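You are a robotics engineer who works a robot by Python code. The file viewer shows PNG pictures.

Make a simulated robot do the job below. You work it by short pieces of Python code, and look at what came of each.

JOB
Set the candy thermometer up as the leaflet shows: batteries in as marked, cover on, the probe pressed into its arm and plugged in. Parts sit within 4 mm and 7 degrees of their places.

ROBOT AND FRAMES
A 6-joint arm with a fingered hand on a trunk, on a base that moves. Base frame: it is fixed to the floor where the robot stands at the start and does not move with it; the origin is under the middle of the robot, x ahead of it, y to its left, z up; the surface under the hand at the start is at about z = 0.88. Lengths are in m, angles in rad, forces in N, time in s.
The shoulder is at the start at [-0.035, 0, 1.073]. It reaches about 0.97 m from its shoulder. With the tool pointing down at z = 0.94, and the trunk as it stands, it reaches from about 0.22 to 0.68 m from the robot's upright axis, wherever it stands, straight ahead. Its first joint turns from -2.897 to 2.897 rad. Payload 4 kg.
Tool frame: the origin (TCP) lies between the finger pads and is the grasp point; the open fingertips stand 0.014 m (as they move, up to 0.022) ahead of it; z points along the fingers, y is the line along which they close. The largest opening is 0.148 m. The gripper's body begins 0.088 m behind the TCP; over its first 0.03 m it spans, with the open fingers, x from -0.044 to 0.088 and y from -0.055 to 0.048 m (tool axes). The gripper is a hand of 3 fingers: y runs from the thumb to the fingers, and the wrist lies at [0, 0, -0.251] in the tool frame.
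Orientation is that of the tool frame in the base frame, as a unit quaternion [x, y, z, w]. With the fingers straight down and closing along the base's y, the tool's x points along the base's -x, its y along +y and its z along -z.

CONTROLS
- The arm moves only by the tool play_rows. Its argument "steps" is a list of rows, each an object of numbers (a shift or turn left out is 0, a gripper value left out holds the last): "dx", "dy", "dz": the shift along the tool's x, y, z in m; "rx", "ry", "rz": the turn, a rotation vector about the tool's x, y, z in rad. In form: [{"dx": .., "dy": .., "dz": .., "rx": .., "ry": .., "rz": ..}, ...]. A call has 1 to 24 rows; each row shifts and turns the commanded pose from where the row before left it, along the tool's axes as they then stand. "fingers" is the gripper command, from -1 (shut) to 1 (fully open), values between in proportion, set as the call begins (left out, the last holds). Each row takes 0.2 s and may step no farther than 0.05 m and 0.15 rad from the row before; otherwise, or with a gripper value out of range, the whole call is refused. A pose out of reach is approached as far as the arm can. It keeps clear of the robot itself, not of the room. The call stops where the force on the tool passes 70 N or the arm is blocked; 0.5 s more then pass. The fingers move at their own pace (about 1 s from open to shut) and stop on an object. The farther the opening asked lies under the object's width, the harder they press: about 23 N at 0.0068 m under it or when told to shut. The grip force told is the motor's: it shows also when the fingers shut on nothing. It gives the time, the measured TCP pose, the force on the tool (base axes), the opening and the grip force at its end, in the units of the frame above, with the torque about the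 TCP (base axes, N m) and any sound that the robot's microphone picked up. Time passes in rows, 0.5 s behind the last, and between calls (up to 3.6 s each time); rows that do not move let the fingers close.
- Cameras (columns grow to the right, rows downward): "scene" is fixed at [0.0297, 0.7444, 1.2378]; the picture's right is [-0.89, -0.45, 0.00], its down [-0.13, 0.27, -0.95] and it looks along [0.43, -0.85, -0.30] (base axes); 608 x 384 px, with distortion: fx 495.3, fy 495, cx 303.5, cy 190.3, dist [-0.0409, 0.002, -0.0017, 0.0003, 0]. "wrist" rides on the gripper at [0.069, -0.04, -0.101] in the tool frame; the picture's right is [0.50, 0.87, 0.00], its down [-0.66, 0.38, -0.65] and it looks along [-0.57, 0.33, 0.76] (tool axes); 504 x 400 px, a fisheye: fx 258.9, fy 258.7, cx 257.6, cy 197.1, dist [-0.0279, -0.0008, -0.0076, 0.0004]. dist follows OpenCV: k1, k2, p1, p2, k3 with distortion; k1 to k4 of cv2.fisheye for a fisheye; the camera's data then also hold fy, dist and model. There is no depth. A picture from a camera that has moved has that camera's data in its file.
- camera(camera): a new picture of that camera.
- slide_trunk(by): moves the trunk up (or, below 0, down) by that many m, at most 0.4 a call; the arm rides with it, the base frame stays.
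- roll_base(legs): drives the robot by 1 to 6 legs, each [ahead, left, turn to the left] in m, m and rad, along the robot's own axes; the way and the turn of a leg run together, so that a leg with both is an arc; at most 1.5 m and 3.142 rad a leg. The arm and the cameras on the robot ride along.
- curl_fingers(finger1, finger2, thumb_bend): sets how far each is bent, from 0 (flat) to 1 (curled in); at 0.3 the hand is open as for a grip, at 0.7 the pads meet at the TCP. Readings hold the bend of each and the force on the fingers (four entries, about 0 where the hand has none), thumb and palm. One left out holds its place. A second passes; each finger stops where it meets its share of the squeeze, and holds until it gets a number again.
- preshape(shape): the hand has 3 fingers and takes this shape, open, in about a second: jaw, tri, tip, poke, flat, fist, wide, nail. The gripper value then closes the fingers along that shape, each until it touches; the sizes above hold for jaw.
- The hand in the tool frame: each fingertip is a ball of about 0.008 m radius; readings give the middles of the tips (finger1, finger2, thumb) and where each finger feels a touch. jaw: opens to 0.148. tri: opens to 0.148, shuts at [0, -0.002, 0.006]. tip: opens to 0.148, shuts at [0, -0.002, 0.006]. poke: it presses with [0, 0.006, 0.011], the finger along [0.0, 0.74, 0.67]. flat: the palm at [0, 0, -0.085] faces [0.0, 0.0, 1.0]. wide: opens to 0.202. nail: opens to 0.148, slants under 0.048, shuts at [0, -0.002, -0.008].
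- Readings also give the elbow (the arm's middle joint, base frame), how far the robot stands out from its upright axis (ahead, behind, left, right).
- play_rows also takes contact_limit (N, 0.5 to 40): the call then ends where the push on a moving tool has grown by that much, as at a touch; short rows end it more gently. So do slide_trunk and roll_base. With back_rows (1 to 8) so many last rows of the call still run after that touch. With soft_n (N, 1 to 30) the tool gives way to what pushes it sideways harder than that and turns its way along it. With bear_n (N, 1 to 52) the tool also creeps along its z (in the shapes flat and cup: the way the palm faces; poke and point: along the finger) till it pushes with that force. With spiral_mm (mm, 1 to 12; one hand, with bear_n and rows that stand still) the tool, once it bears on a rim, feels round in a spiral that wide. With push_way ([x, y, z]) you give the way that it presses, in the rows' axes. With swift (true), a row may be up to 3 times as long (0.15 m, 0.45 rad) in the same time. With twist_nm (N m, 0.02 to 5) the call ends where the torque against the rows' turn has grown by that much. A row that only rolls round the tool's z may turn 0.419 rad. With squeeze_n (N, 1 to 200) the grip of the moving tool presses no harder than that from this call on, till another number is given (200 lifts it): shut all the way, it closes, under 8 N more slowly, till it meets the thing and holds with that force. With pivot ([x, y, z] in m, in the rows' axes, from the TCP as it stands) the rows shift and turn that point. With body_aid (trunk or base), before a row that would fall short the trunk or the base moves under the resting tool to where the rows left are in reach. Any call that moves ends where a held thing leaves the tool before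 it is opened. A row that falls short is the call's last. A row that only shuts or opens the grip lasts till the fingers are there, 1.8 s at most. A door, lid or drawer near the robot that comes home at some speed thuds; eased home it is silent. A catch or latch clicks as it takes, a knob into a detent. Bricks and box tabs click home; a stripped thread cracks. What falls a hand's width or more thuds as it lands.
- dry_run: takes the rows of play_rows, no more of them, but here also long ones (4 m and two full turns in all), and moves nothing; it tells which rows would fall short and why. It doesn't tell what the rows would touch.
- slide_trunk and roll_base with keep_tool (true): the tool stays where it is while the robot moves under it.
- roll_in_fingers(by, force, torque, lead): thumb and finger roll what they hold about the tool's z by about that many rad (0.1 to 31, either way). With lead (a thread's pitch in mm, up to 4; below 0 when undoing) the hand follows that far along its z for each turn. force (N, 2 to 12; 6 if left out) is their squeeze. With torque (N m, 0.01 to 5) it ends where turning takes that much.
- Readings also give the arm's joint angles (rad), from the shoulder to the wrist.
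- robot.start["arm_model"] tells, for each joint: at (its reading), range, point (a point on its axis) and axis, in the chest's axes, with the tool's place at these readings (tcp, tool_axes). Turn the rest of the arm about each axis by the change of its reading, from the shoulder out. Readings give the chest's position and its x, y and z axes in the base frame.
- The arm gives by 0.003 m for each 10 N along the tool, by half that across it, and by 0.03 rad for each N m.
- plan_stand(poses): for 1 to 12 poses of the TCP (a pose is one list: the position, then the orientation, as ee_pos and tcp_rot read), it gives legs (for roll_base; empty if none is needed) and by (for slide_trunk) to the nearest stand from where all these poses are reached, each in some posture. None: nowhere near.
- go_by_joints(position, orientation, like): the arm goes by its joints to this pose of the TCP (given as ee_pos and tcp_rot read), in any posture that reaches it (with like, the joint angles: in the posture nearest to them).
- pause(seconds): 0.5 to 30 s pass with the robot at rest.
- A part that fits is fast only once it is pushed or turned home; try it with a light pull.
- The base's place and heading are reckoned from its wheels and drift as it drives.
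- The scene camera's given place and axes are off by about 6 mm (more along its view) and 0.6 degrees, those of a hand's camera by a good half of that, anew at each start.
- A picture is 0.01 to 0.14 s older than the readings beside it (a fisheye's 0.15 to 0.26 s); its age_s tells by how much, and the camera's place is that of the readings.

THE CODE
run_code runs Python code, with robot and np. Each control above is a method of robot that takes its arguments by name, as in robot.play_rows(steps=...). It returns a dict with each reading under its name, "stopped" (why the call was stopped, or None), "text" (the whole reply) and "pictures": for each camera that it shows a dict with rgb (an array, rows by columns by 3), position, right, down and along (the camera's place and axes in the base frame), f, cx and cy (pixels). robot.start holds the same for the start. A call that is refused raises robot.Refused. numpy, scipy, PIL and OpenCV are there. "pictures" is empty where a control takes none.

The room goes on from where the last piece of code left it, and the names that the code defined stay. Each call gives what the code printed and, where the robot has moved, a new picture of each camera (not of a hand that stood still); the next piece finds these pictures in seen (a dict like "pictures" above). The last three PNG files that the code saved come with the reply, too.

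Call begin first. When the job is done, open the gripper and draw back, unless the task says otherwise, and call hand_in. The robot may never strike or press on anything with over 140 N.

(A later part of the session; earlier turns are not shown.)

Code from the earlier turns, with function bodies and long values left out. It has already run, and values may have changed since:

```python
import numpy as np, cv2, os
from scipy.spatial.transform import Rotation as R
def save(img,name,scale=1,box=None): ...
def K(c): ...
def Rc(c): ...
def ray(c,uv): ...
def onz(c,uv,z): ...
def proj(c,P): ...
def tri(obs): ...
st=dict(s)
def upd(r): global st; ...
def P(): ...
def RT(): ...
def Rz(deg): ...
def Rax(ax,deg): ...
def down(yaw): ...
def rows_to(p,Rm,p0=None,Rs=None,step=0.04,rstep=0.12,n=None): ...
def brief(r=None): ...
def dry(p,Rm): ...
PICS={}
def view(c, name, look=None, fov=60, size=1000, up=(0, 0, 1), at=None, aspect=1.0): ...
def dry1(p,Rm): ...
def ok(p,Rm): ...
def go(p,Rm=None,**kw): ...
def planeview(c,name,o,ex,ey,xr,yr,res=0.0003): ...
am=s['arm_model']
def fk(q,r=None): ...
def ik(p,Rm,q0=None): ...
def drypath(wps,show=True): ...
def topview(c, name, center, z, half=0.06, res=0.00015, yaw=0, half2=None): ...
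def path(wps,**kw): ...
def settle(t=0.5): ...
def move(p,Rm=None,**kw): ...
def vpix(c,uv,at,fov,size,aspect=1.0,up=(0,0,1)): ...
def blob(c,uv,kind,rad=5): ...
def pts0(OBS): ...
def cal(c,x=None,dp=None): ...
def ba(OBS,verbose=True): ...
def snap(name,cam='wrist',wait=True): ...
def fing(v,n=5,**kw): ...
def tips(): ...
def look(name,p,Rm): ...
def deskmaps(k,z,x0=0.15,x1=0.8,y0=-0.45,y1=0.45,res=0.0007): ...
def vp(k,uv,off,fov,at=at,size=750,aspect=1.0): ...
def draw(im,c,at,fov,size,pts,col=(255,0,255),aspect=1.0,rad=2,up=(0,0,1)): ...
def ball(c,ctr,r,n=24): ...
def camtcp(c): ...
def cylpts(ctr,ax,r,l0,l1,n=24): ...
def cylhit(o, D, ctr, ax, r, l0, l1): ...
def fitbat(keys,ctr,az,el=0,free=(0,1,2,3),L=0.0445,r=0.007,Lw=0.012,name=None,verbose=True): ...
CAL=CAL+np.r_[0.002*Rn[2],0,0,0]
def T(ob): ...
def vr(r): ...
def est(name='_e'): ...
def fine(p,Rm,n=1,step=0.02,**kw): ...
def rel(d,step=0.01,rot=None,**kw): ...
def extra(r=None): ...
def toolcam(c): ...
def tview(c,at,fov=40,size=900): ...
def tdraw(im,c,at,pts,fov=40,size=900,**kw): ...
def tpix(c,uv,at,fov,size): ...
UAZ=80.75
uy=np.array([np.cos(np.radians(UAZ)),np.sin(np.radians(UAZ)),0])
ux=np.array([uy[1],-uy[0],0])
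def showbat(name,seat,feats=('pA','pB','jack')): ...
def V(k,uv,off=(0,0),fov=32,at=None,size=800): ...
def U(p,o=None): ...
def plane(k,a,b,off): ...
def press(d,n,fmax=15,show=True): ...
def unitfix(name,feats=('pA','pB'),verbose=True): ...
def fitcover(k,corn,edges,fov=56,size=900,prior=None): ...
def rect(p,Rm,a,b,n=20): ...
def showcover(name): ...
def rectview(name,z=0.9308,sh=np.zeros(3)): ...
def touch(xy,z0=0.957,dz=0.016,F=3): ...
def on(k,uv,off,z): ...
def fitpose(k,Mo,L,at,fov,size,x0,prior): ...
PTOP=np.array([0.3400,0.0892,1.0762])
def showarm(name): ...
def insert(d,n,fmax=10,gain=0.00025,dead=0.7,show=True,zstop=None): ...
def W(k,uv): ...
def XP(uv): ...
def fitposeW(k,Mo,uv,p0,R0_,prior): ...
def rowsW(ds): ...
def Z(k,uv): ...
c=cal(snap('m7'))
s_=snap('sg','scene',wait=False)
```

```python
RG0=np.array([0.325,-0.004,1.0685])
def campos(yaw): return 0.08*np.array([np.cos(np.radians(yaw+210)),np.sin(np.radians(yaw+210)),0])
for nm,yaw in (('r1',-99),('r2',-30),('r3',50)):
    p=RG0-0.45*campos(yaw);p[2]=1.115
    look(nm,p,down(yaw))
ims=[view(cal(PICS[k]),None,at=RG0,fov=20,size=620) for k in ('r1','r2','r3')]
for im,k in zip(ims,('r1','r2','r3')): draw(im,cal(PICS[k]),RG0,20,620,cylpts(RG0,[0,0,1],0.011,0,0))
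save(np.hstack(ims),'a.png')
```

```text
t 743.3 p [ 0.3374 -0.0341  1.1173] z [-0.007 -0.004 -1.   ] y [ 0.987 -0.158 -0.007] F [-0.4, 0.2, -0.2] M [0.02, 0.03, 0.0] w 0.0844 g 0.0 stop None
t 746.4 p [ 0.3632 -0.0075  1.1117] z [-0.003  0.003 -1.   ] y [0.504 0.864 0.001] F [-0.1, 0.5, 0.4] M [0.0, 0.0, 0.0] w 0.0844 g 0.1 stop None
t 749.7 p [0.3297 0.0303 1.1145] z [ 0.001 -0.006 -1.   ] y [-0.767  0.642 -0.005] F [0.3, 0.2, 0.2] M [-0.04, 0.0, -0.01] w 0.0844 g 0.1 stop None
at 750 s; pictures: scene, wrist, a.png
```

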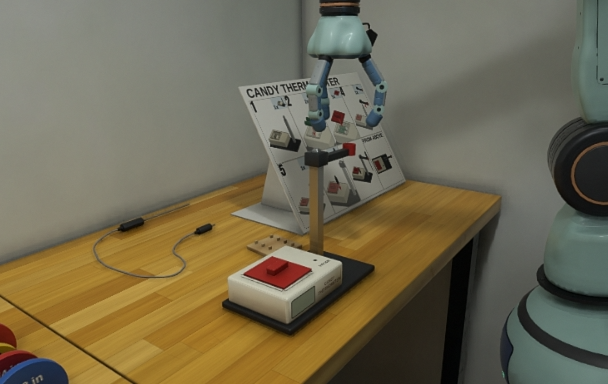

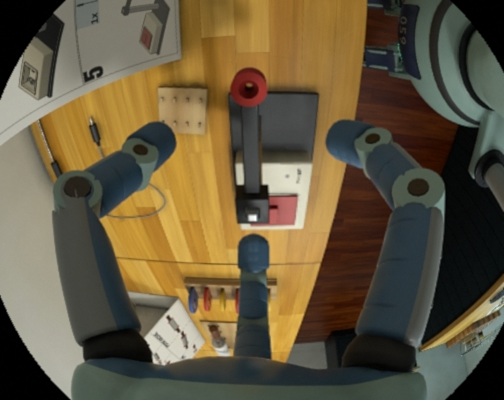

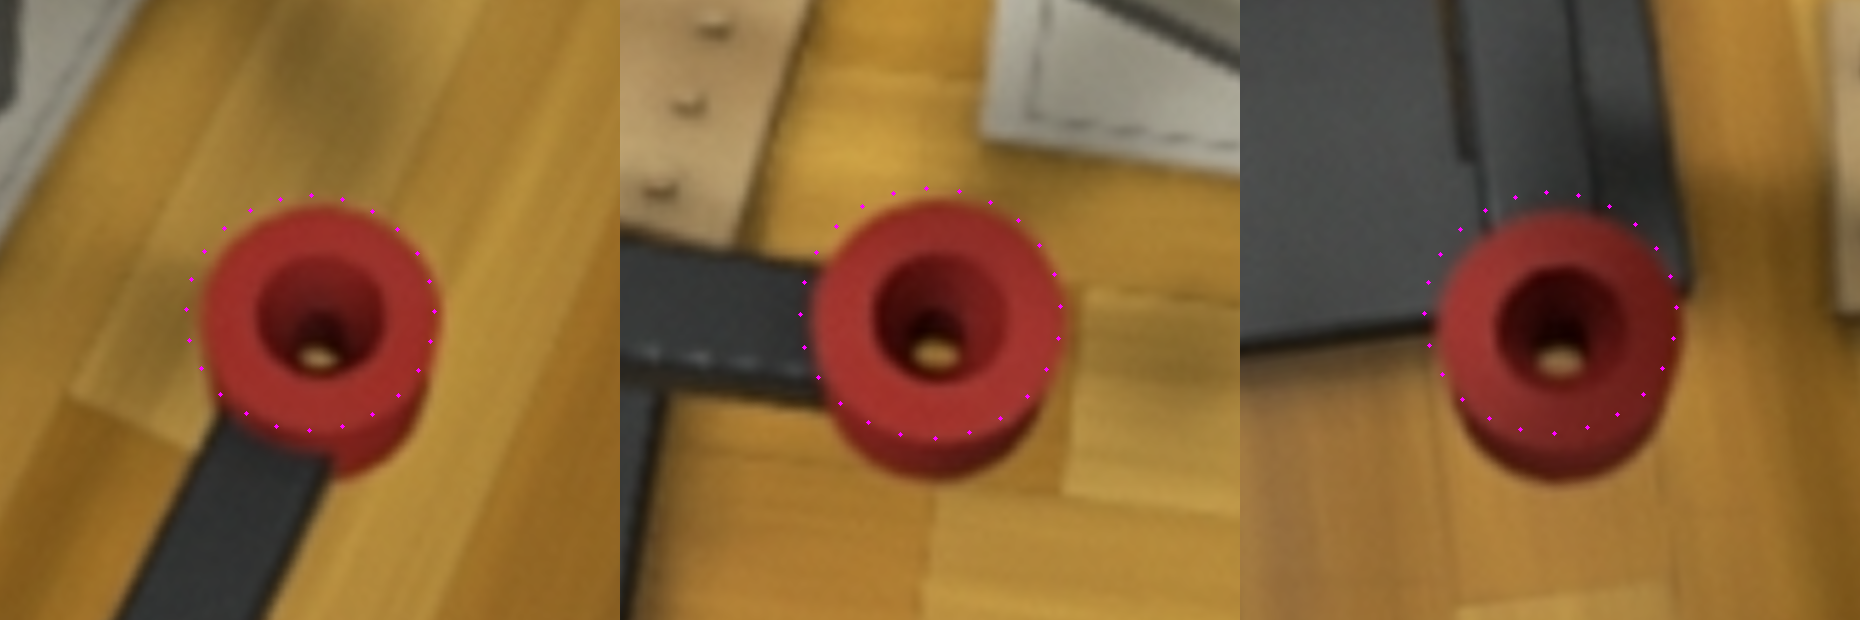

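```python
ob=[V('r1',(321,317),(0,0),20,RG0,620),V('r2',(320,317),(0,0),20,RG0,620),V('r3',(321,328),(0,0),20,RG0,620),V('m7',(572,428),(0,0),60,PTOP-0.047*uy,1100)]
print(T(ob)); print(T(ob[:3]))
for k,uv in ob: print(k,uv,onz(cal(PICS[k]),uv,1.067),onz(PICS[k],uv,1.067))
RG=T(ob)[0]
for yaw in (-90,-30,0,30,90):
    for p in ([0.66,0.10,1.02],[0.70,0.10,1.0],[0.74,0.09,0.895]):
        q,e=ik(np.array(p),down(yaw));print(yaw,p,q.round(2),round(e,4))
```

```text
(array([ 0.3254, -0.0049,  1.0656]), [array([1.8, 1.2]), array([-0.1,  0.3]), array([0.5, 0. ]), array([-1.1, -0.7])])
(array([ 0.3251, -0.0048,  1.0652]), [array([1.3, 0.7]), array([ 0. , -0.4]), array([ 1.1, -0.1])])
r1 [249.8009  97.3264] [ 0.324  -0.0041  1.067 ] [ 0.3217 -0.0076  1.067 ]
r2 [253.084   89.1348] [ 0.3248 -0.0048  1.067 ] [ 0.3272 -0.0082  1.067 ]
r3 [248.1044  89.3787] [ 0.3256 -0.0054  1.067 ] [ 0.3293 -0.0037  1.067 ]
m7 [194.1656 197.8127] [ 0.3266 -0.0039  1.067 ] [ 0.3242 -0.0088  1.067 ]
-90 [0.66, 0.1, 1.02] [-0.15  1.03 -0.    0.21 -0.03  1.73  0.15] 0.0047
-90 [0.7, 0.1, 1.0] [-0.14  1.06  0.    0.21 -0.02  1.64  0.14] 0.0305
-90 [0.74, 0.09, 0.895] [-0.12  1.21  0.    0.21 -0.02  1.46  0.12] 0.0463
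-30 [0.66, 0.1, 1.02] [-0.15  1.03  0.    0.21 -0.03  1.73 -0.9 ] 0.0047
-30 [0.7, 0.1, 1.0] [-0.14  1.06  0.    0.21 -0.02  1.64 -0.91] 0.0305
-30 [0.74, 0.09, 0.895] [-0.12  1.21  0.    0.21 -0.02  1.46 -0.93] 0.0463
0 [0.66, 0.1, 1.02] [-0.15  1.03  0.    0.21 -0.03  1.73 -1.43] 0.0047
0 [0.7, 0.1, 1.0] [-0.14  1.06  0.    0.21 -0.02  1.64 -1.43] 0.0305
0 [0.74, 0.09, 0.895] [-0.12  1.21  0.    0.21 -0.02  1.46 -1.45] 0.0463
30 [0.66, 0.1, 1.02] [-0.15  1.03  0.    0.21 -0.03  1.73 -1.95] 0.0047
30 [0.7, 0.1, 1.0] [-0.14  1.06  0.    0.21 -0.02  1.64 -1.96] 0.0305
30 [0.74, 0.09, 0.895] [-0.12  1.21 -0.    0.21 -0.02  1.46 -1.98] 0.0463
90 [0.66, 0.1, 1.02] [-0.15  1.03  0.    0.21 -0.03  1.73 -3.  ] 0.0047
90 [0.7, 0.1, 1.0] [-0.14  1.06 -0.    0.21 -0.02  1.64 -3.  ] 0.0305
90 [0.74, 0.09, 0.895] [-0.12  1.21 -0.    0.21 -0.02  1.46 -3.02] 0.0463
at 750 s; pictures: none, as the robot has not moved
```

```python
RG=np.array([0.3253,-0.0048,1.066])
path([([0.33,0.03,1.15],down(50)),([0.48,0.14,1.15],down(0)),([0.60,0.12,1.02],down(-30))])
fing(1,6)
snap('p1')
look('p2',[0.64,0.10,0.96],down(-75))
view(cal(PICS['p1']),'a.png',at=[0.66,0.09,0.885],fov=80,size=1100)
view(cal(PICS['p2']),'b.png',at=[0.66,0.06,0.885],fov=80,size=1100);
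```

```text
t 755.4 p [0.6012 0.1208 1.0235] z [-0.002  0.007 -1.   ] y [0.5   0.866 0.005] F [-0.4, 0.1, -0.2] M [-0.01, -0.02, -0.03] w 0.0844 g 0.1 stop None
t 760.3 p [0.6422 0.0966 0.9558] z [ 0.002 -0.001 -1.   ] y [0.966 0.258 0.001] F [-0.5, 0.1, 0.3] M [0.03, 0.01, 0.02] w 0.1466 g 0.2 stop None
at 760 s; pictures: scene, wrist, a.png, b.png
```

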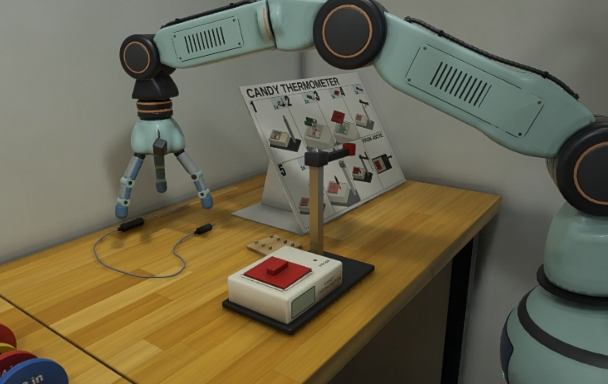

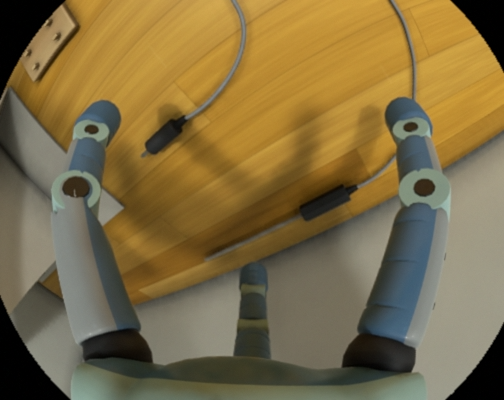

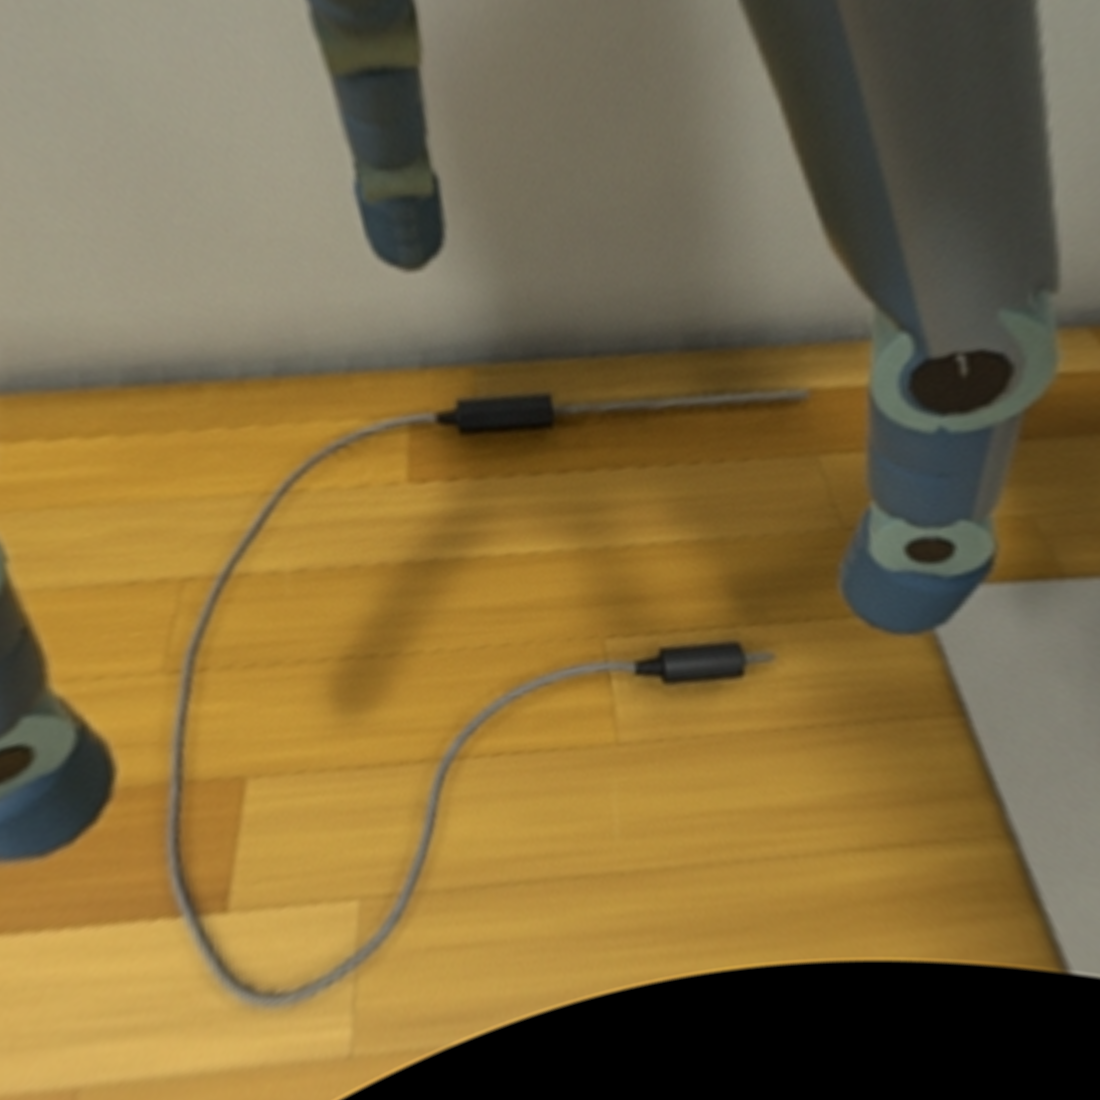

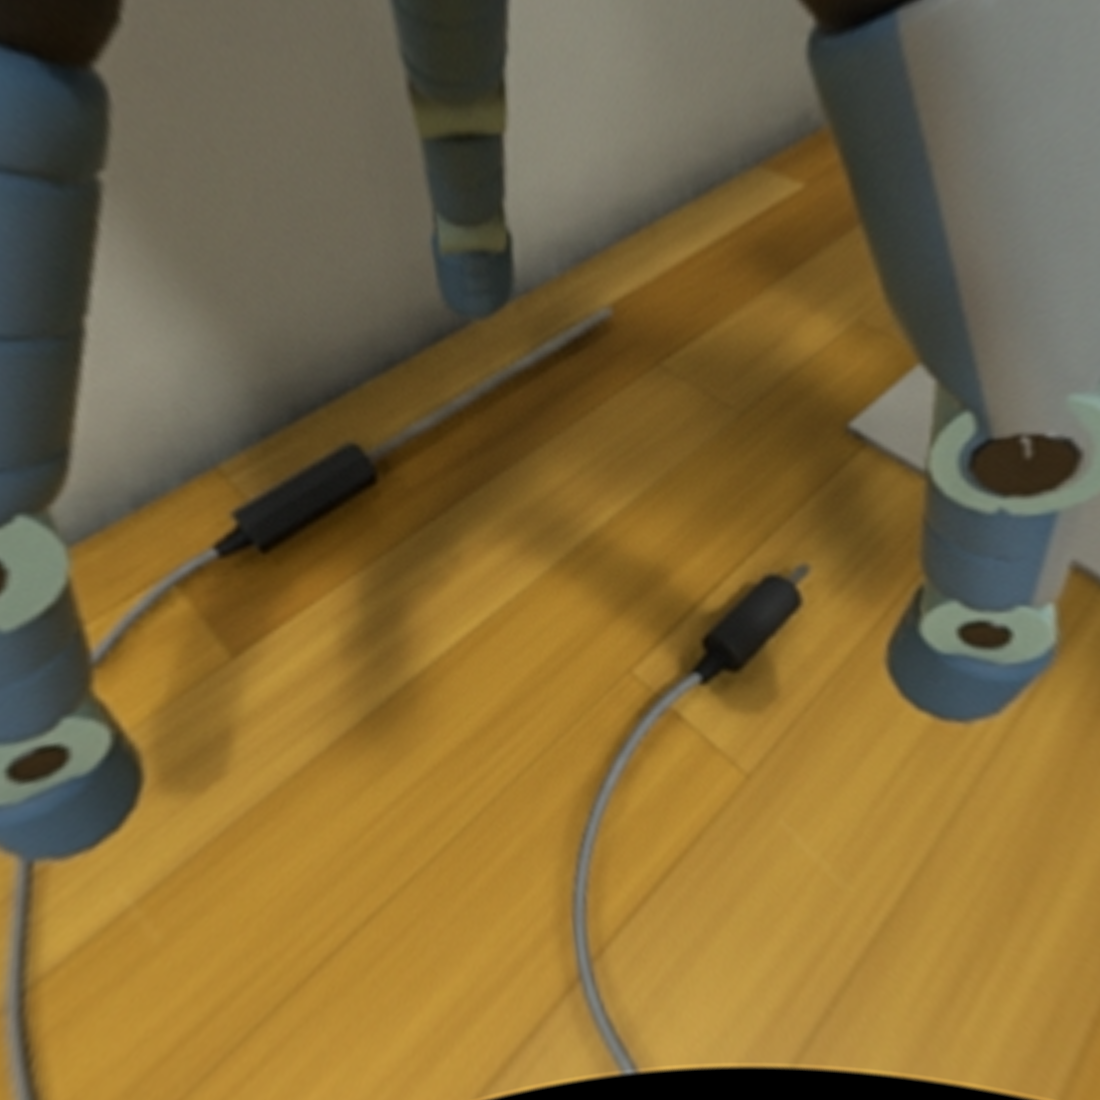

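```python
look('p3',[0.66,0.07,0.93],Rax([0,1,0],-10)@down(-40))
ob={}
for nme,u1,u2 in (('tip',(806,395),(611,313)),('gfront',(551,411),(366,462)),('grelief',(438,418),(218,549)),('pin',(774,657),(806,568)),('prelief',(638,668),(701,677))):
    ob[nme]=T([V('p1',u1,(0,0),80,[0.66,0.09,0.885],1100),V('p2',u2,(0,0),80,[0.66,0.06,0.885],1100)]);print(nme,ob[nme])
for k,at_,pts in (('p1',[0.66,0.09,0.885],[(0,393),(400,372),(850,343),(1099,325)]),('p2',[0.66,0.06,0.885],[(75,545),(400,365),(825,128)])):
    print([onz(cal(PICS[k]),V(k,u,(0,0),80,at_,1100)[1],0.88).round(4) for u in pts])
cab=[(438,418),(380,428),(320,455),(270,505),(220,580),(190,660),(176,770),(176,880),(200,945),(240,990),(280,1000),(330,980),(390,925),(425,850),(445,770),(490,710),(560,676),(638,668)]
cp=np.array([onz(cal(PICS['p1']),V('p1',u,(0,0),80,[0.66,0.09,0.885],1100)[1],0.883) for u in cab]);print(cp.round(3),np.linalg.norm(np.diff(cp,axis=0),axis=1).sum())
view(cal(PICS['p3']),'a.png',at=[0.73,0.03,0.885],fov=70,size=1400,aspect=0.6)
view(cal(PICS['p3']),'b.png',at=[0.597,0.05,0.885],fov=35,size=900);
```

```text
t 762.4 p [0.6592 0.0698 0.9306] z [ 0.172 -0.005 -0.985] y [0.634 0.766 0.106] F [0.2, -0.2, 0.0] M [-0.01, -0.06, 0.01] w 0.1466 g 0.0 stop None
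tip (array([ 0.7099, -0.0491,  0.8911]), [array([ 0. , -0.3]), array([0.2, 0.4])])
gfront (array([0.7283, 0.0722, 0.8931]), [array([ 0. , -0.3]), array([0.2, 0.3])])
grelief (array([0.7402, 0.124 , 0.8902]), [array([-0. ,  0.1]), array([-0.1, -0.1])])
pin (array([0.5917, 0.0193, 0.8869]), [array([ 0.1, -0.1]), array([0. , 0.1])])
prelief (array([0.5999, 0.0711, 0.8877]), [array([ 0.1, -0.1]), array([0. , 0.2])])
[array([0.8203, 0.3351, 0.88  ]), array([0.7856, 0.1379, 0.88  ]), array([ 0.7484, -0.097 ,  0.88  ]), array([ 0.7281, -0.2348,  0.88  ])]
[array([0.789 , 0.1491, 0.88  ]), array([0.7676, 0.0188, 0.88  ]), array([ 0.7167, -0.2969,  0.88  ])]
[[0.747 0.124 0.883]
 [0.747 0.152 0.883]
 [0.738 0.181 0.883]
 [0.714 0.204 0.883]
 [0.681 0.226 0.883]
 [0.647 0.237 0.883]
 [0.605 0.24  0.883]
 [0.569 0.239 0.883]
 [0.548 0.231 0.883]
 [0.533 0.219 0.883]
 [0.528 0.207 0.883]
 [0.529 0.192 0.883]
 [0.539 0.173 0.883]
 [0.558 0.159 0.883]
 [0.582 0.148 0.883]
 [0.599 0.128 0.883]
 [0.606 0.1   0.883]
 [0.602 0.07  0.883]] 0.4718306445096614
at 762 s; pictures: scene, wrist, a.png, b.png
```

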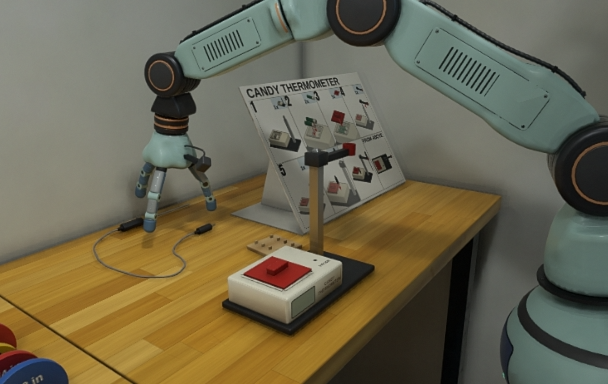

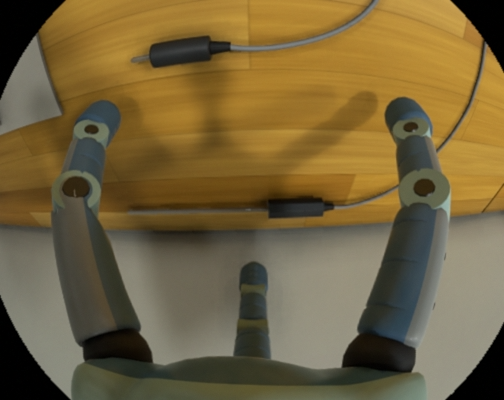

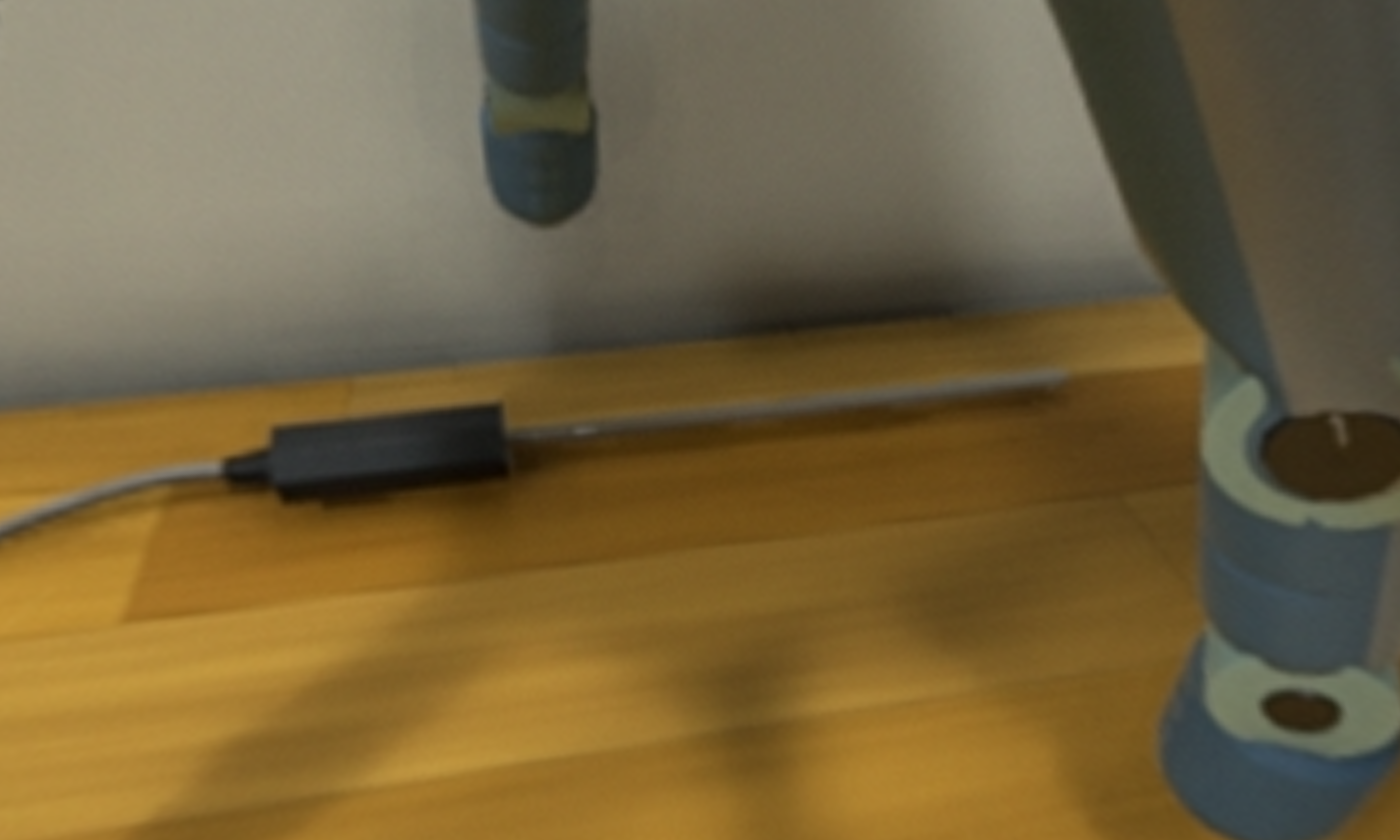

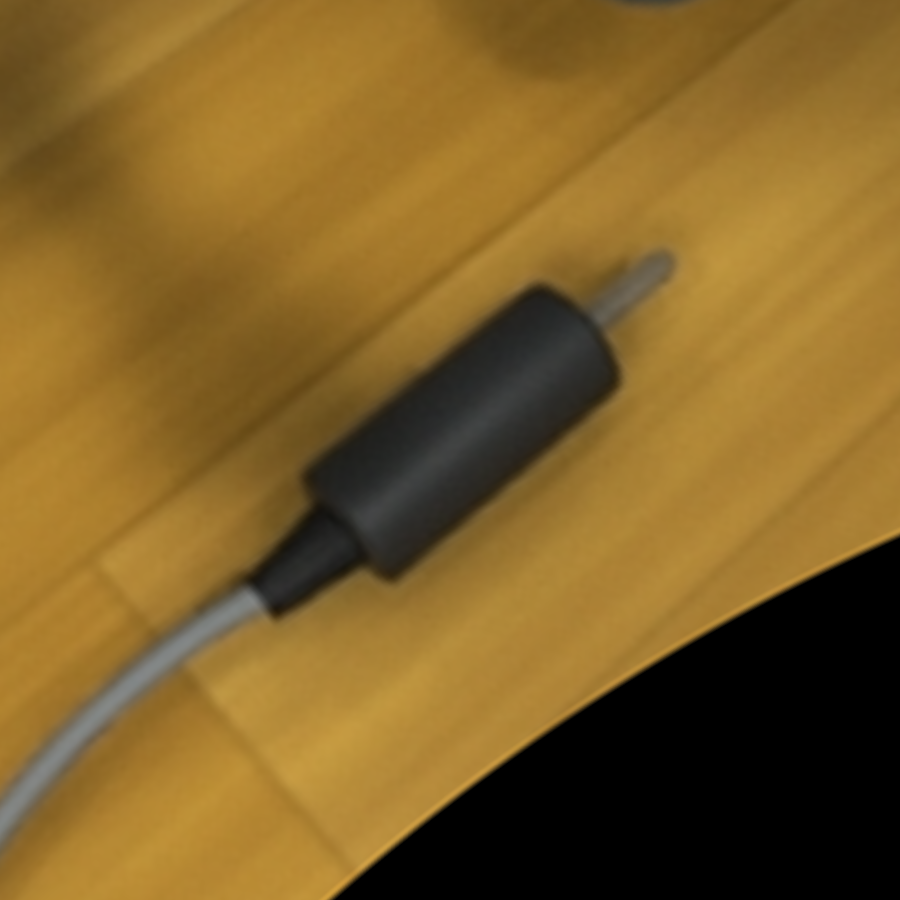

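```python
A1=[0.66,0.09,0.885];A2=[0.66,0.06,0.885];A3=[0.73,0.03,0.885];A4=[0.597,0.05,0.885]
def V3(u): return ('p3',vpix(cal(PICS['p3']),u,A3,70,1400,0.6))
def V4(u): return V('p3',u,(0,0),35,A4,900)
for nme,u1,u2,u3 in (('tip',(806,395),(611,313),V3((1068,378))),('gfront',(551,411),(366,462),V3((506,437))),('gback',(458,416),(249,532),V3((276,465))),('grelief',(438,418),(218,549),V3((223,472))),('pin',(774,657),(806,568),V4((674,257))),('pfront',(743,659),(786,588),V4((582,332))),('pback',(662,665),(721,655),V4((348,528))),('prelief',(638,668),(701,677),V4((261,599)))):
    o=[V('p1',u1,(0,0),80,A1,1100),V('p2',u2,(0,0),80,A2,1100),u3]
    ob[nme]=T(o)[0];print(nme,T(o),[onz(cal(PICS[k]),uv,0.887).round(4) for k,uv in o])
azw=80.75
ims=[topview(cal(PICS[k]),None,[0.727,0.04],0.887,half=0.11,res=0.00015,yaw=azw-90,half2=0.02) for k in ('p1','p2','p3')]
save(np.vstack(ims),'a.png')
ims=[topview(cal(PICS[k]),None,[0.596,0.045],0.887,half=0.04,res=0.0001,yaw=azw-90,half2=0.015) for k in ('p1','p2','p3')]
save(np.vstack(ims),'b.png')
print([onz(cal(PICS['p3']),V3(u)[1],0.88).round(4) for u in ((0,412),(600,353),(1170,295))])
```

```text
tip (array([ 0.7102, -0.0495,  0.8905]), [array([-0. , -0.4]), array([0.2, 0.2]), array([-0. ,  0.2])]) [array([ 0.7138, -0.0524,  0.887 ]), array([ 0.7124, -0.0538,  0.887 ]), array([ 0.714 , -0.0533,  0.887 ])]
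gfront (array([0.7289, 0.0719, 0.8922]), [array([-0.1, -0.3]), array([0.3, 0.2]), array([-0. ,  0.2])]) [array([0.7342, 0.0708, 0.887 ]), array([0.7331, 0.0692, 0.887 ]), array([0.7357, 0.0712, 0.887 ])]
gback (array([0.7357, 0.1151, 0.8927]), [array([ 0.2, -0.6]), array([ 0.3, -0.3]), array([-0.6,  1. ])]) [array([0.742 , 0.1146, 0.887 ]), array([0.741 , 0.1132, 0.887 ]), array([0.7423, 0.1167, 0.887 ])]
grelief (array([0.7379, 0.1247, 0.892 ]), [array([ 0.5, -0.2]), array([-0.2, -0.7]), array([-0.8,  1.1])]) [array([0.743, 0.124, 0.887]), array([0.7433, 0.1233, 0.887 ]), array([0.7435, 0.1268, 0.887 ])]
pin (array([0.5917, 0.0197, 0.8872]), [array([ 0.3, -0. ]), array([0.2, 0. ]), array([-0.8,  0.1])]) [array([0.5918, 0.0192, 0.887 ]), array([0.5916, 0.0194, 0.887 ]), array([0.5919, 0.0201, 0.887 ])]
pfront (array([0.5932, 0.0332, 0.8907]), [array([0.7, 0.3]), array([ 0.1, -0.5]), array([-2. ,  0.4])]) [array([0.5939, 0.031 , 0.887 ]), array([0.5935, 0.0299, 0.887 ]), array([0.5942, 0.0326, 0.887 ])]
pback (array([0.5985, 0.0628, 0.8892]), [array([ 0.5, -0. ]), array([-0.1,  0.1]), array([-0.9,  0.2])]) [array([0.5992, 0.0617, 0.887 ]), array([0.5986, 0.0616, 0.887 ]), array([0.5991, 0.0627, 0.887 ])]
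prelief (array([0.5995, 0.0727, 0.8907]), [array([1. , 0.4]), array([-0.2,  0.1]), array([-1.9, -0.3])]) [array([0.6003, 0.0708, 0.887 ]), array([0.5998, 0.0709, 0.887 ]), array([0.6009, 0.073 , 0.887 ])]
[array([0.7939, 0.1772, 0.88  ]), array([0.7713, 0.0415, 0.88  ]), array([ 0.7467, -0.1124,  0.88  ])]
at 762 s; pictures: a.png, b.png
```

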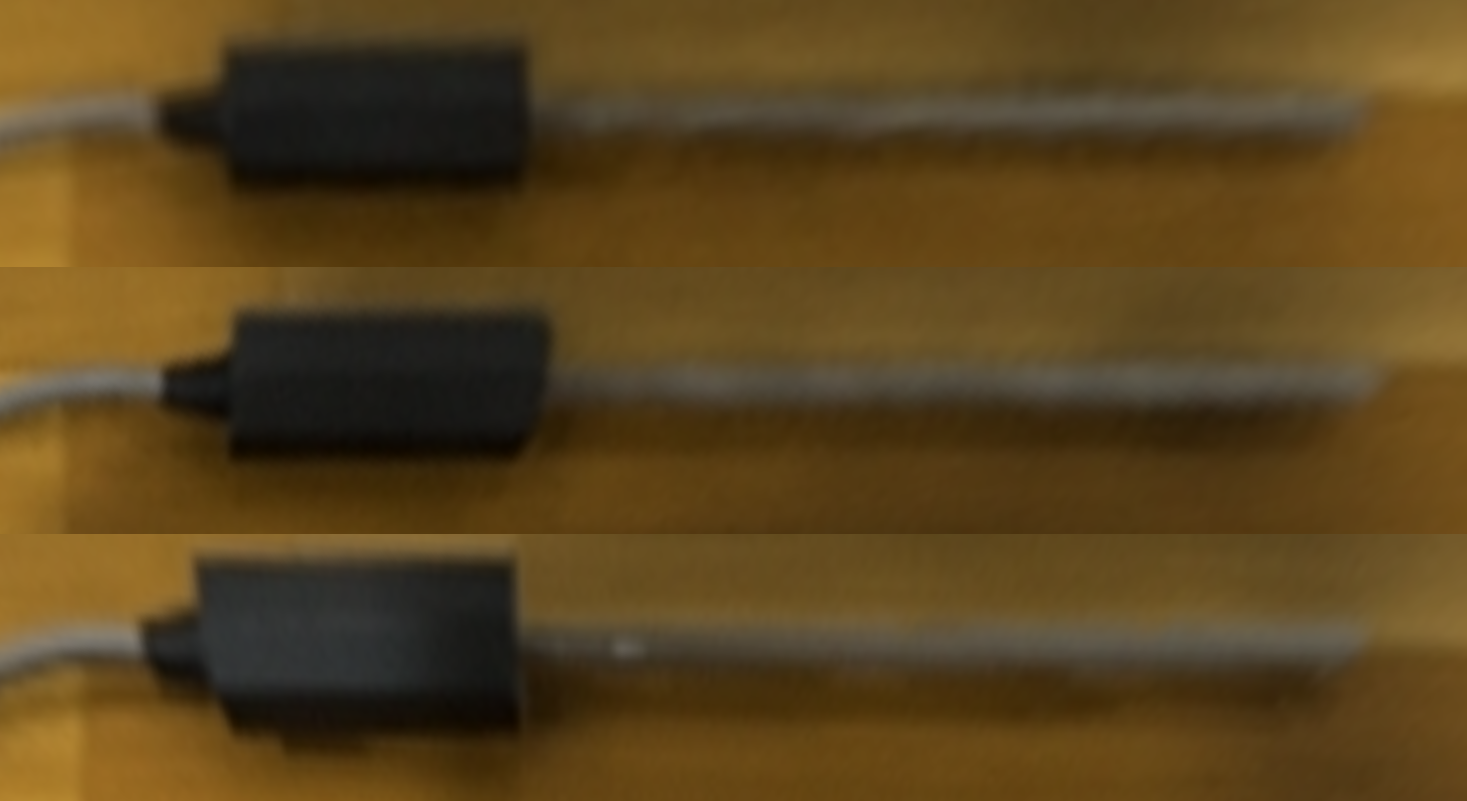

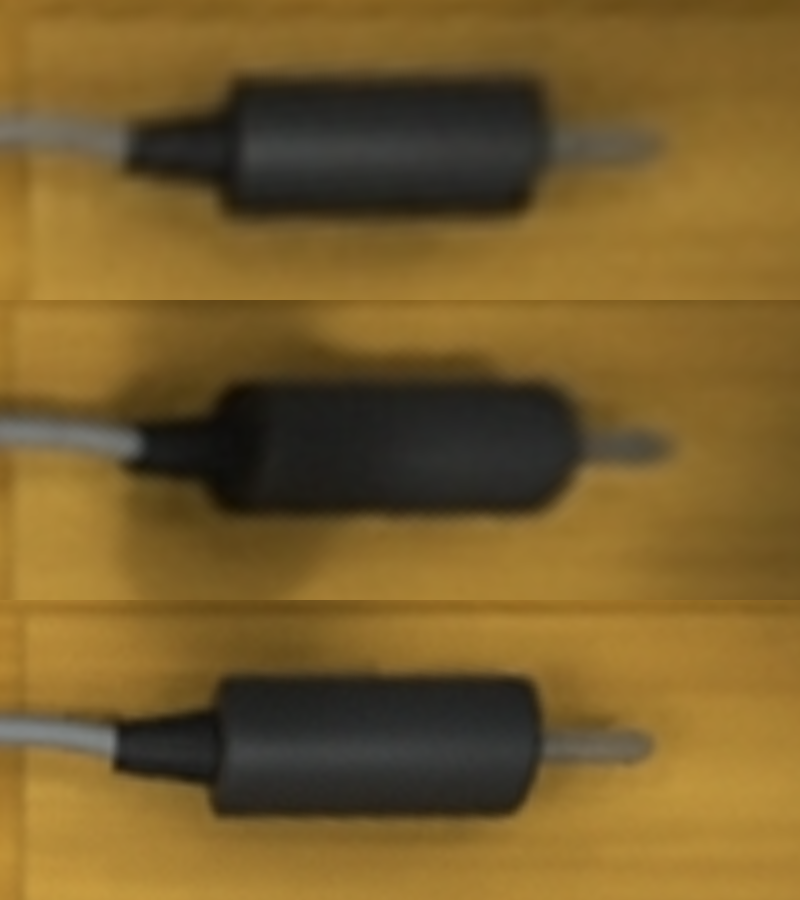

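```python
def links(q,r=None):
    r=r or st;Tm=np.eye(4);pts=[]
    C=np.array(r['chest axes']).T;cp=np.array(r['chest position'])
    for i in range(7):
        pt=np.array(am['point'][i]);pts.append(cp+C@(Tm[:3,:3]@pt+Tm[:3,3]))
        ax=np.array(am['axis'][i])
        if np.linalg.norm(ax)<0.5: continue
        Rm=R.from_rotvec(ax/np.linalg.norm(ax)*(q[i]-am['at'][i])).as_matrix()
        Ti=np.eye(4);Ti[:3,:3]=Rm;Ti[:3,3]=pt-Rm@pt;Tm=Tm@Ti
    return np.array(pts)
print(links(st['joint angles']).round(3),st['elbow'])
path([([0.56,0.16,1.0],down(UAZ-180))])
r=upd(robot.curl_fingers(finger1=0.55,finger2=0.55,thumb_bend=1.0));tips()
s_=snap('sg','scene');save(s_['rgb'],'a.png',8,(110,110,230,220))
snap('hook')
k='p2';print('foot',[onz(cal(PICS[k]),V(k,u,(0,0),80,A2,1100)[1],0.882).round(4) for u in ((849,428),(920,366),(1090,575))])
```

```text
[[-0.064  0.     0.908]
 [-0.036  0.     1.073]
 [ 0.053  0.009  1.142]
 [ 0.282  0.032  1.272]
 [ 0.398  0.045  1.266]
 [ 0.615  0.071  1.179]
 [ 0.627  0.071  1.11 ]] [0.2811, 0.0321, 1.2703]
t 765.1 p [0.5584 0.1606 1.0024] z [ 0.002  0.001 -1.   ] y [ 0.987 -0.159  0.001] F [0.2, 0.5, 0.8] M [-0.03, -0.02, 0.01] w 0.1466 g 0.1 stop None
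w 0.0355 bend [0.48, 0.5, 0.67] tips [[0.0405, 0.0235, 0.0093], [-0.0374, 0.0216, 0.0087], [0.0, -0.0041, -0.0013]] ff [0.0, 0.0, 0.1, 0.1, 0.0, 0.0] g 0.1
foot [array([ 0.6051, -0.0536,  0.882 ]), array([ 0.5957, -0.1052,  0.882 ]), array([ 0.5187, -0.0357,  0.882 ])]
at 767 s; pictures: scene, wrist, a.png
```

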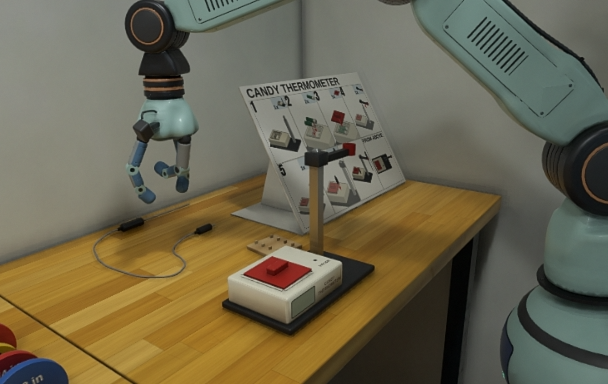

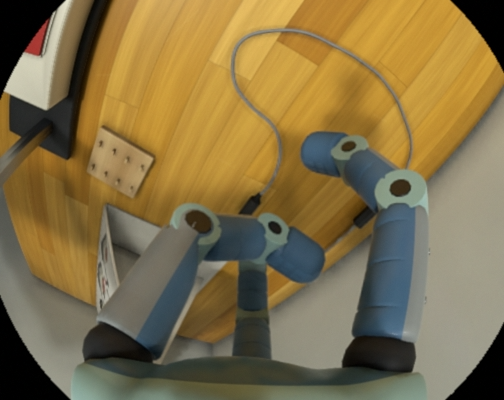

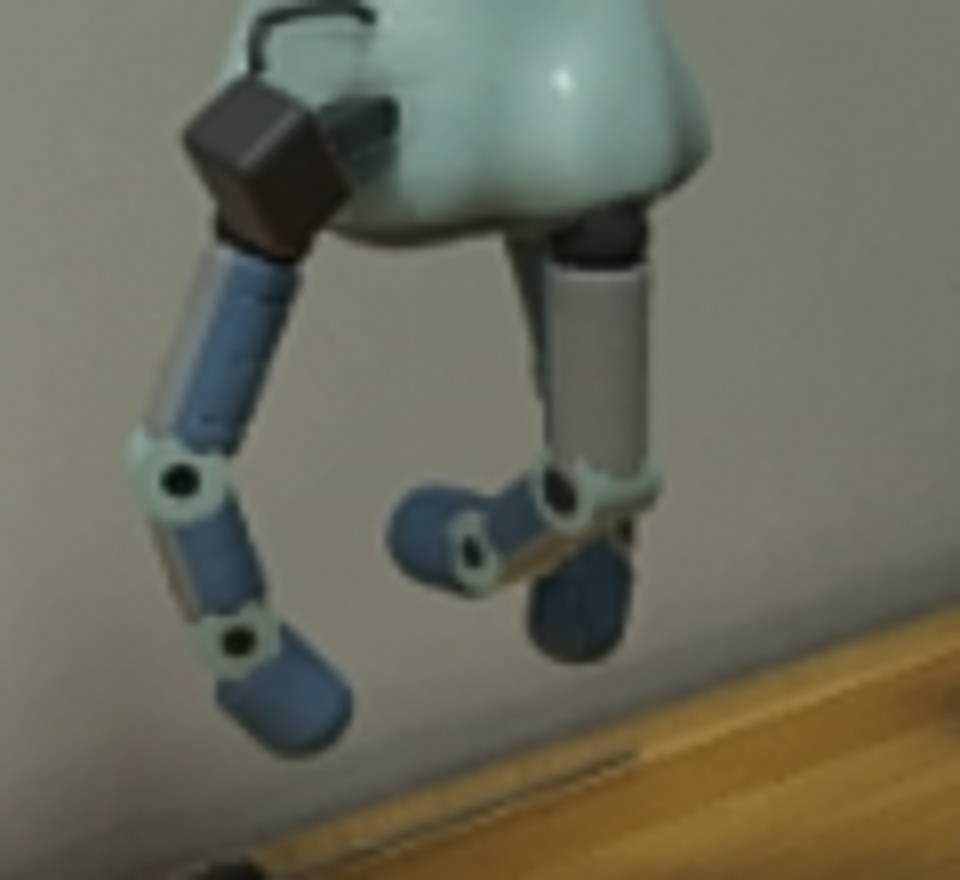

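```python
settle();tips()
for b in (0.6,0.64):
    r=upd(robot.curl_fingers(finger1=b,finger2=b));settle(1.0);tips()
s_=snap('sg','scene');save(s_['rgb'],'a.png',8,(110,110,230,220))
c=snap('hook')
save(c['rgb'],'b.png',3)
```

```text
w 0.0428 bend [0.55, 0.55, 1.0] tips [[0.0312, 0.0191, 0.0064], [-0.0313, 0.0185, 0.0063], [-0.0001, 0.0267, -0.0418]] ff [0.1, 0.0, 0.0, 0.0, 0.1, 0.0] g 0.1
w 0.0369 bend [0.6, 0.6, 1.0] tips [[0.0229, 0.0124, 0.0058], [-0.0231, 0.0145, 0.0054], [0.0001, 0.0287, -0.0384]] ff [0.1, 0.1, 0.0, 0.0, 0.1, 0.0] g 0.0
w 0.0357 bend [0.64, 0.64, 1.0] tips [[0.017, 0.0102, 0.0054], [-0.0159, 0.01, 0.0062], [0.0001, 0.0287, -0.0384]] ff [0.0, 0.0, 0.1, 0.0, 0.0, 0.0] g 0.0
at 773 s; pictures: scene, wrist, a.png, b.png
```

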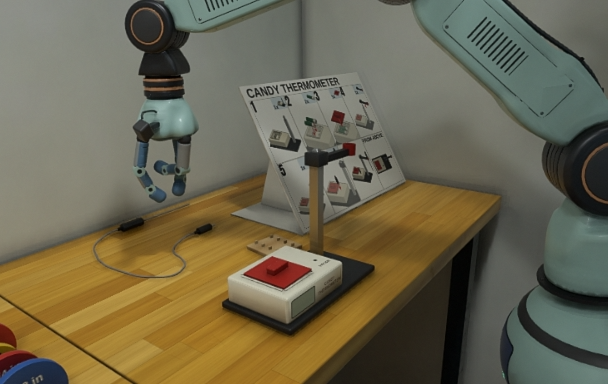

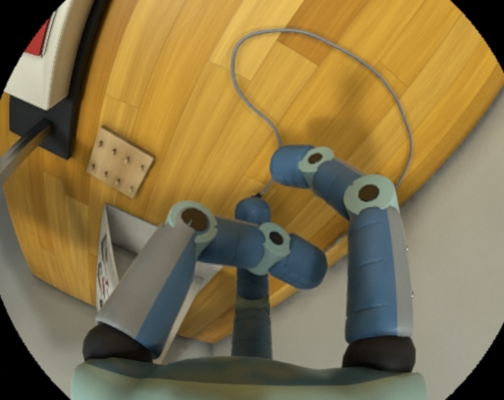

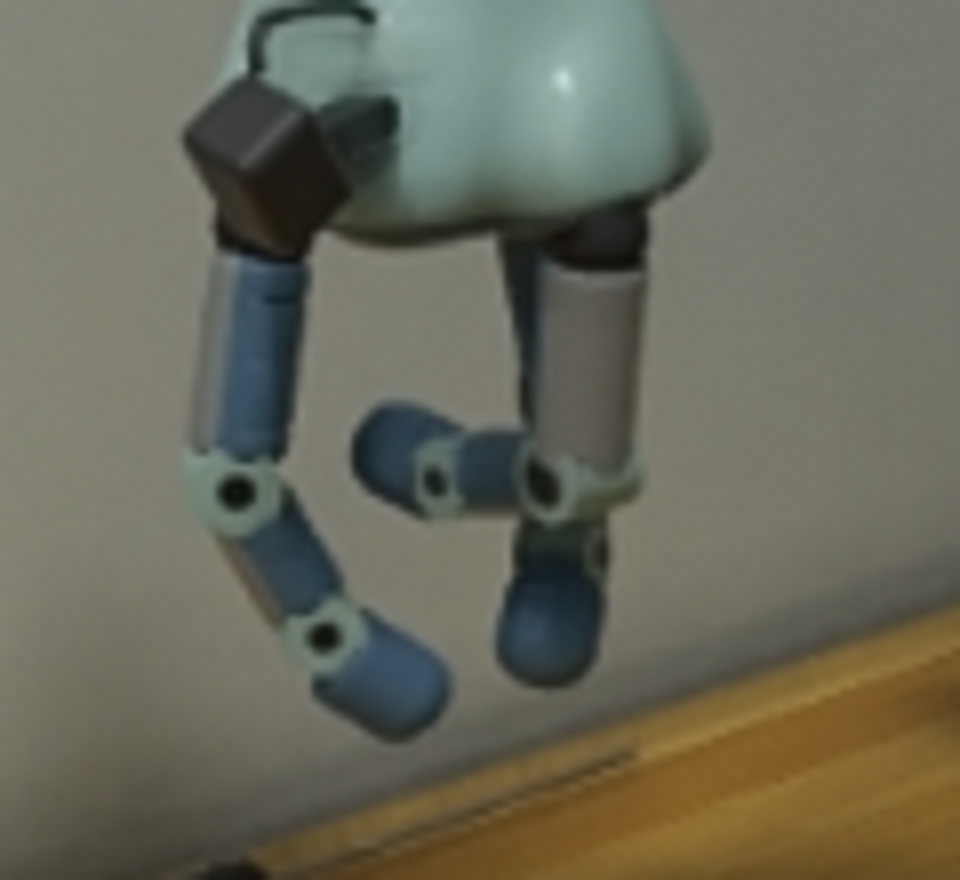

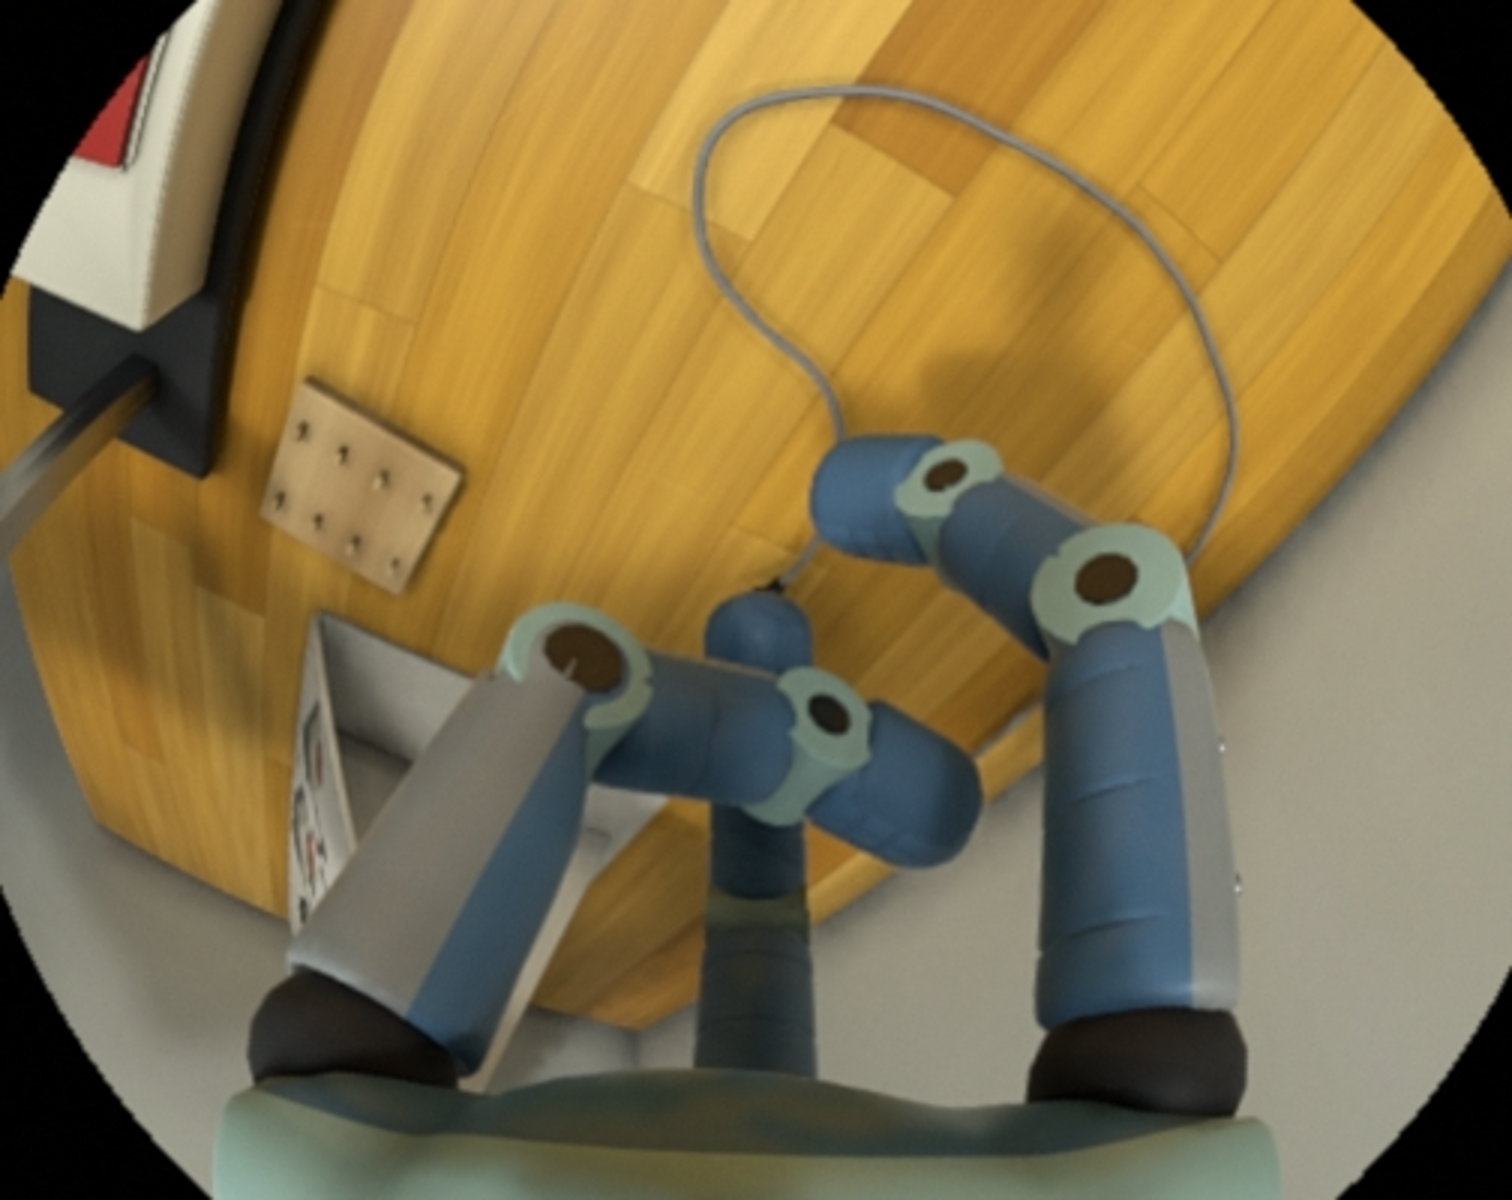

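```python
def segd(a,b,pts):
    ab=b-a;t=np.clip((pts-a)@ab/(ab@ab),0,1);return np.linalg.norm(pts-a-t[:,None]*ab,axis=1).min()
def linepts(a,b,n=12): return np.linspace(np.array(a,float),np.array(b,float),n)
OBS={'stand':np.r_[linepts([0.34,0.089,0.89],[0.34,0.089,1.076]),linepts([0.34,0.089,1.07],RG)],
     'leaf':np.vstack([linepts(a,b) for a,b in zip(linepts([0.4195,-0.020,0.88],[0.3375,-0.436,0.88],20),linepts([0.562,-0.048,1.147],[0.476,-0.445,1.153],20))])}
def clear(p,Rm,q0=None):
    q,e=ik(np.array(p,float),Rm,q0);L=links(q);pp=[L[1],L[3],L[4],L[5],np.array(p)-0.10*Rm[:,2]]
    d={k:[round(segd(pp[i],pp[i+1],o),3) for i in range(4)] for k,o in OBS.items()}
    print(np.round(p,3),'q',q.round(2),'err',round(e,4),'elbow',L[3].round(2),d);return q
G=np.array([0.734,0.093,0.887]);Rh=Rax(uy,-30)@down(UAZ-180);print(Rh[:,2])
hk=np.array([0,0.010,0.006])
def hookp(s,z,along=0): 
    t=G+s*ux+along*uy;t[2]=z;return t-Rh@hk
clear(hookp(0.024,0.89),Rh);clear(hookp(0.0,0.93),Rh);clear(hookp(-0.08,0.89,0.02),Rh)
path([(hookp(-0.06,0.96),Rh),(hookp(0.0,0.925),Rh)])
c=cal(snap('h1'));save(c['rgb'],'b.png',3)
save(topview(c,None,[0.727,0.04],0.887,half=0.11,res=0.00015,yaw=azw-90,half2=0.05),'a.png')
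```

```text
[ 0.4935 -0.0804 -0.866 ]
[0.746 0.091 0.89 ] q [-0.17  0.87  0.    1.   -0.33  0.62  0.54] err 0.0 elbow [0.3  0.05 1.23] {'stand': [np.float64(0.16), np.float64(0.149), np.float64(0.158), np.float64(0.285)], 'leaf': [np.float64(0.285), np.float64(0.2), np.float64(0.144), np.float64(0.174)]}
[0.722 0.095 0.93 ] q [-0.19  0.75  0.    1.13 -0.34  0.62  0.57] err 0.0 elbow [0.28 0.05 1.27] {'stand': [np.float64(0.2), np.float64(0.186), np.float64(0.183), np.float64(0.27)], 'leaf': [np.float64(0.323), np.float64(0.234), np.float64(0.156), np.float64(0.167)]}
[0.647 0.127 0.89 ] q [-0.26  0.63 -0.    1.5  -0.62  0.43  0.93] err 0.0 elbow [0.25 0.07 1.31] {'stand': [np.float64(0.237), np.float64(0.188), np.float64(0.151), np.float64(0.195)], 'leaf': [np.float64(0.368), np.float64(0.278), np.float64(0.189), np.float64(0.186)]}
t 776.2 p [0.7208 0.0912 0.9249] z [ 0.498 -0.079 -0.864] y [ 0.852 -0.141  0.504] F [0.4, 0.0, -1.4] M [0.04, 0.02, -0.01] w 0.0358 g 0.1 stop None
at 777 s; pictures: scene, wrist, b.png, a.png
```

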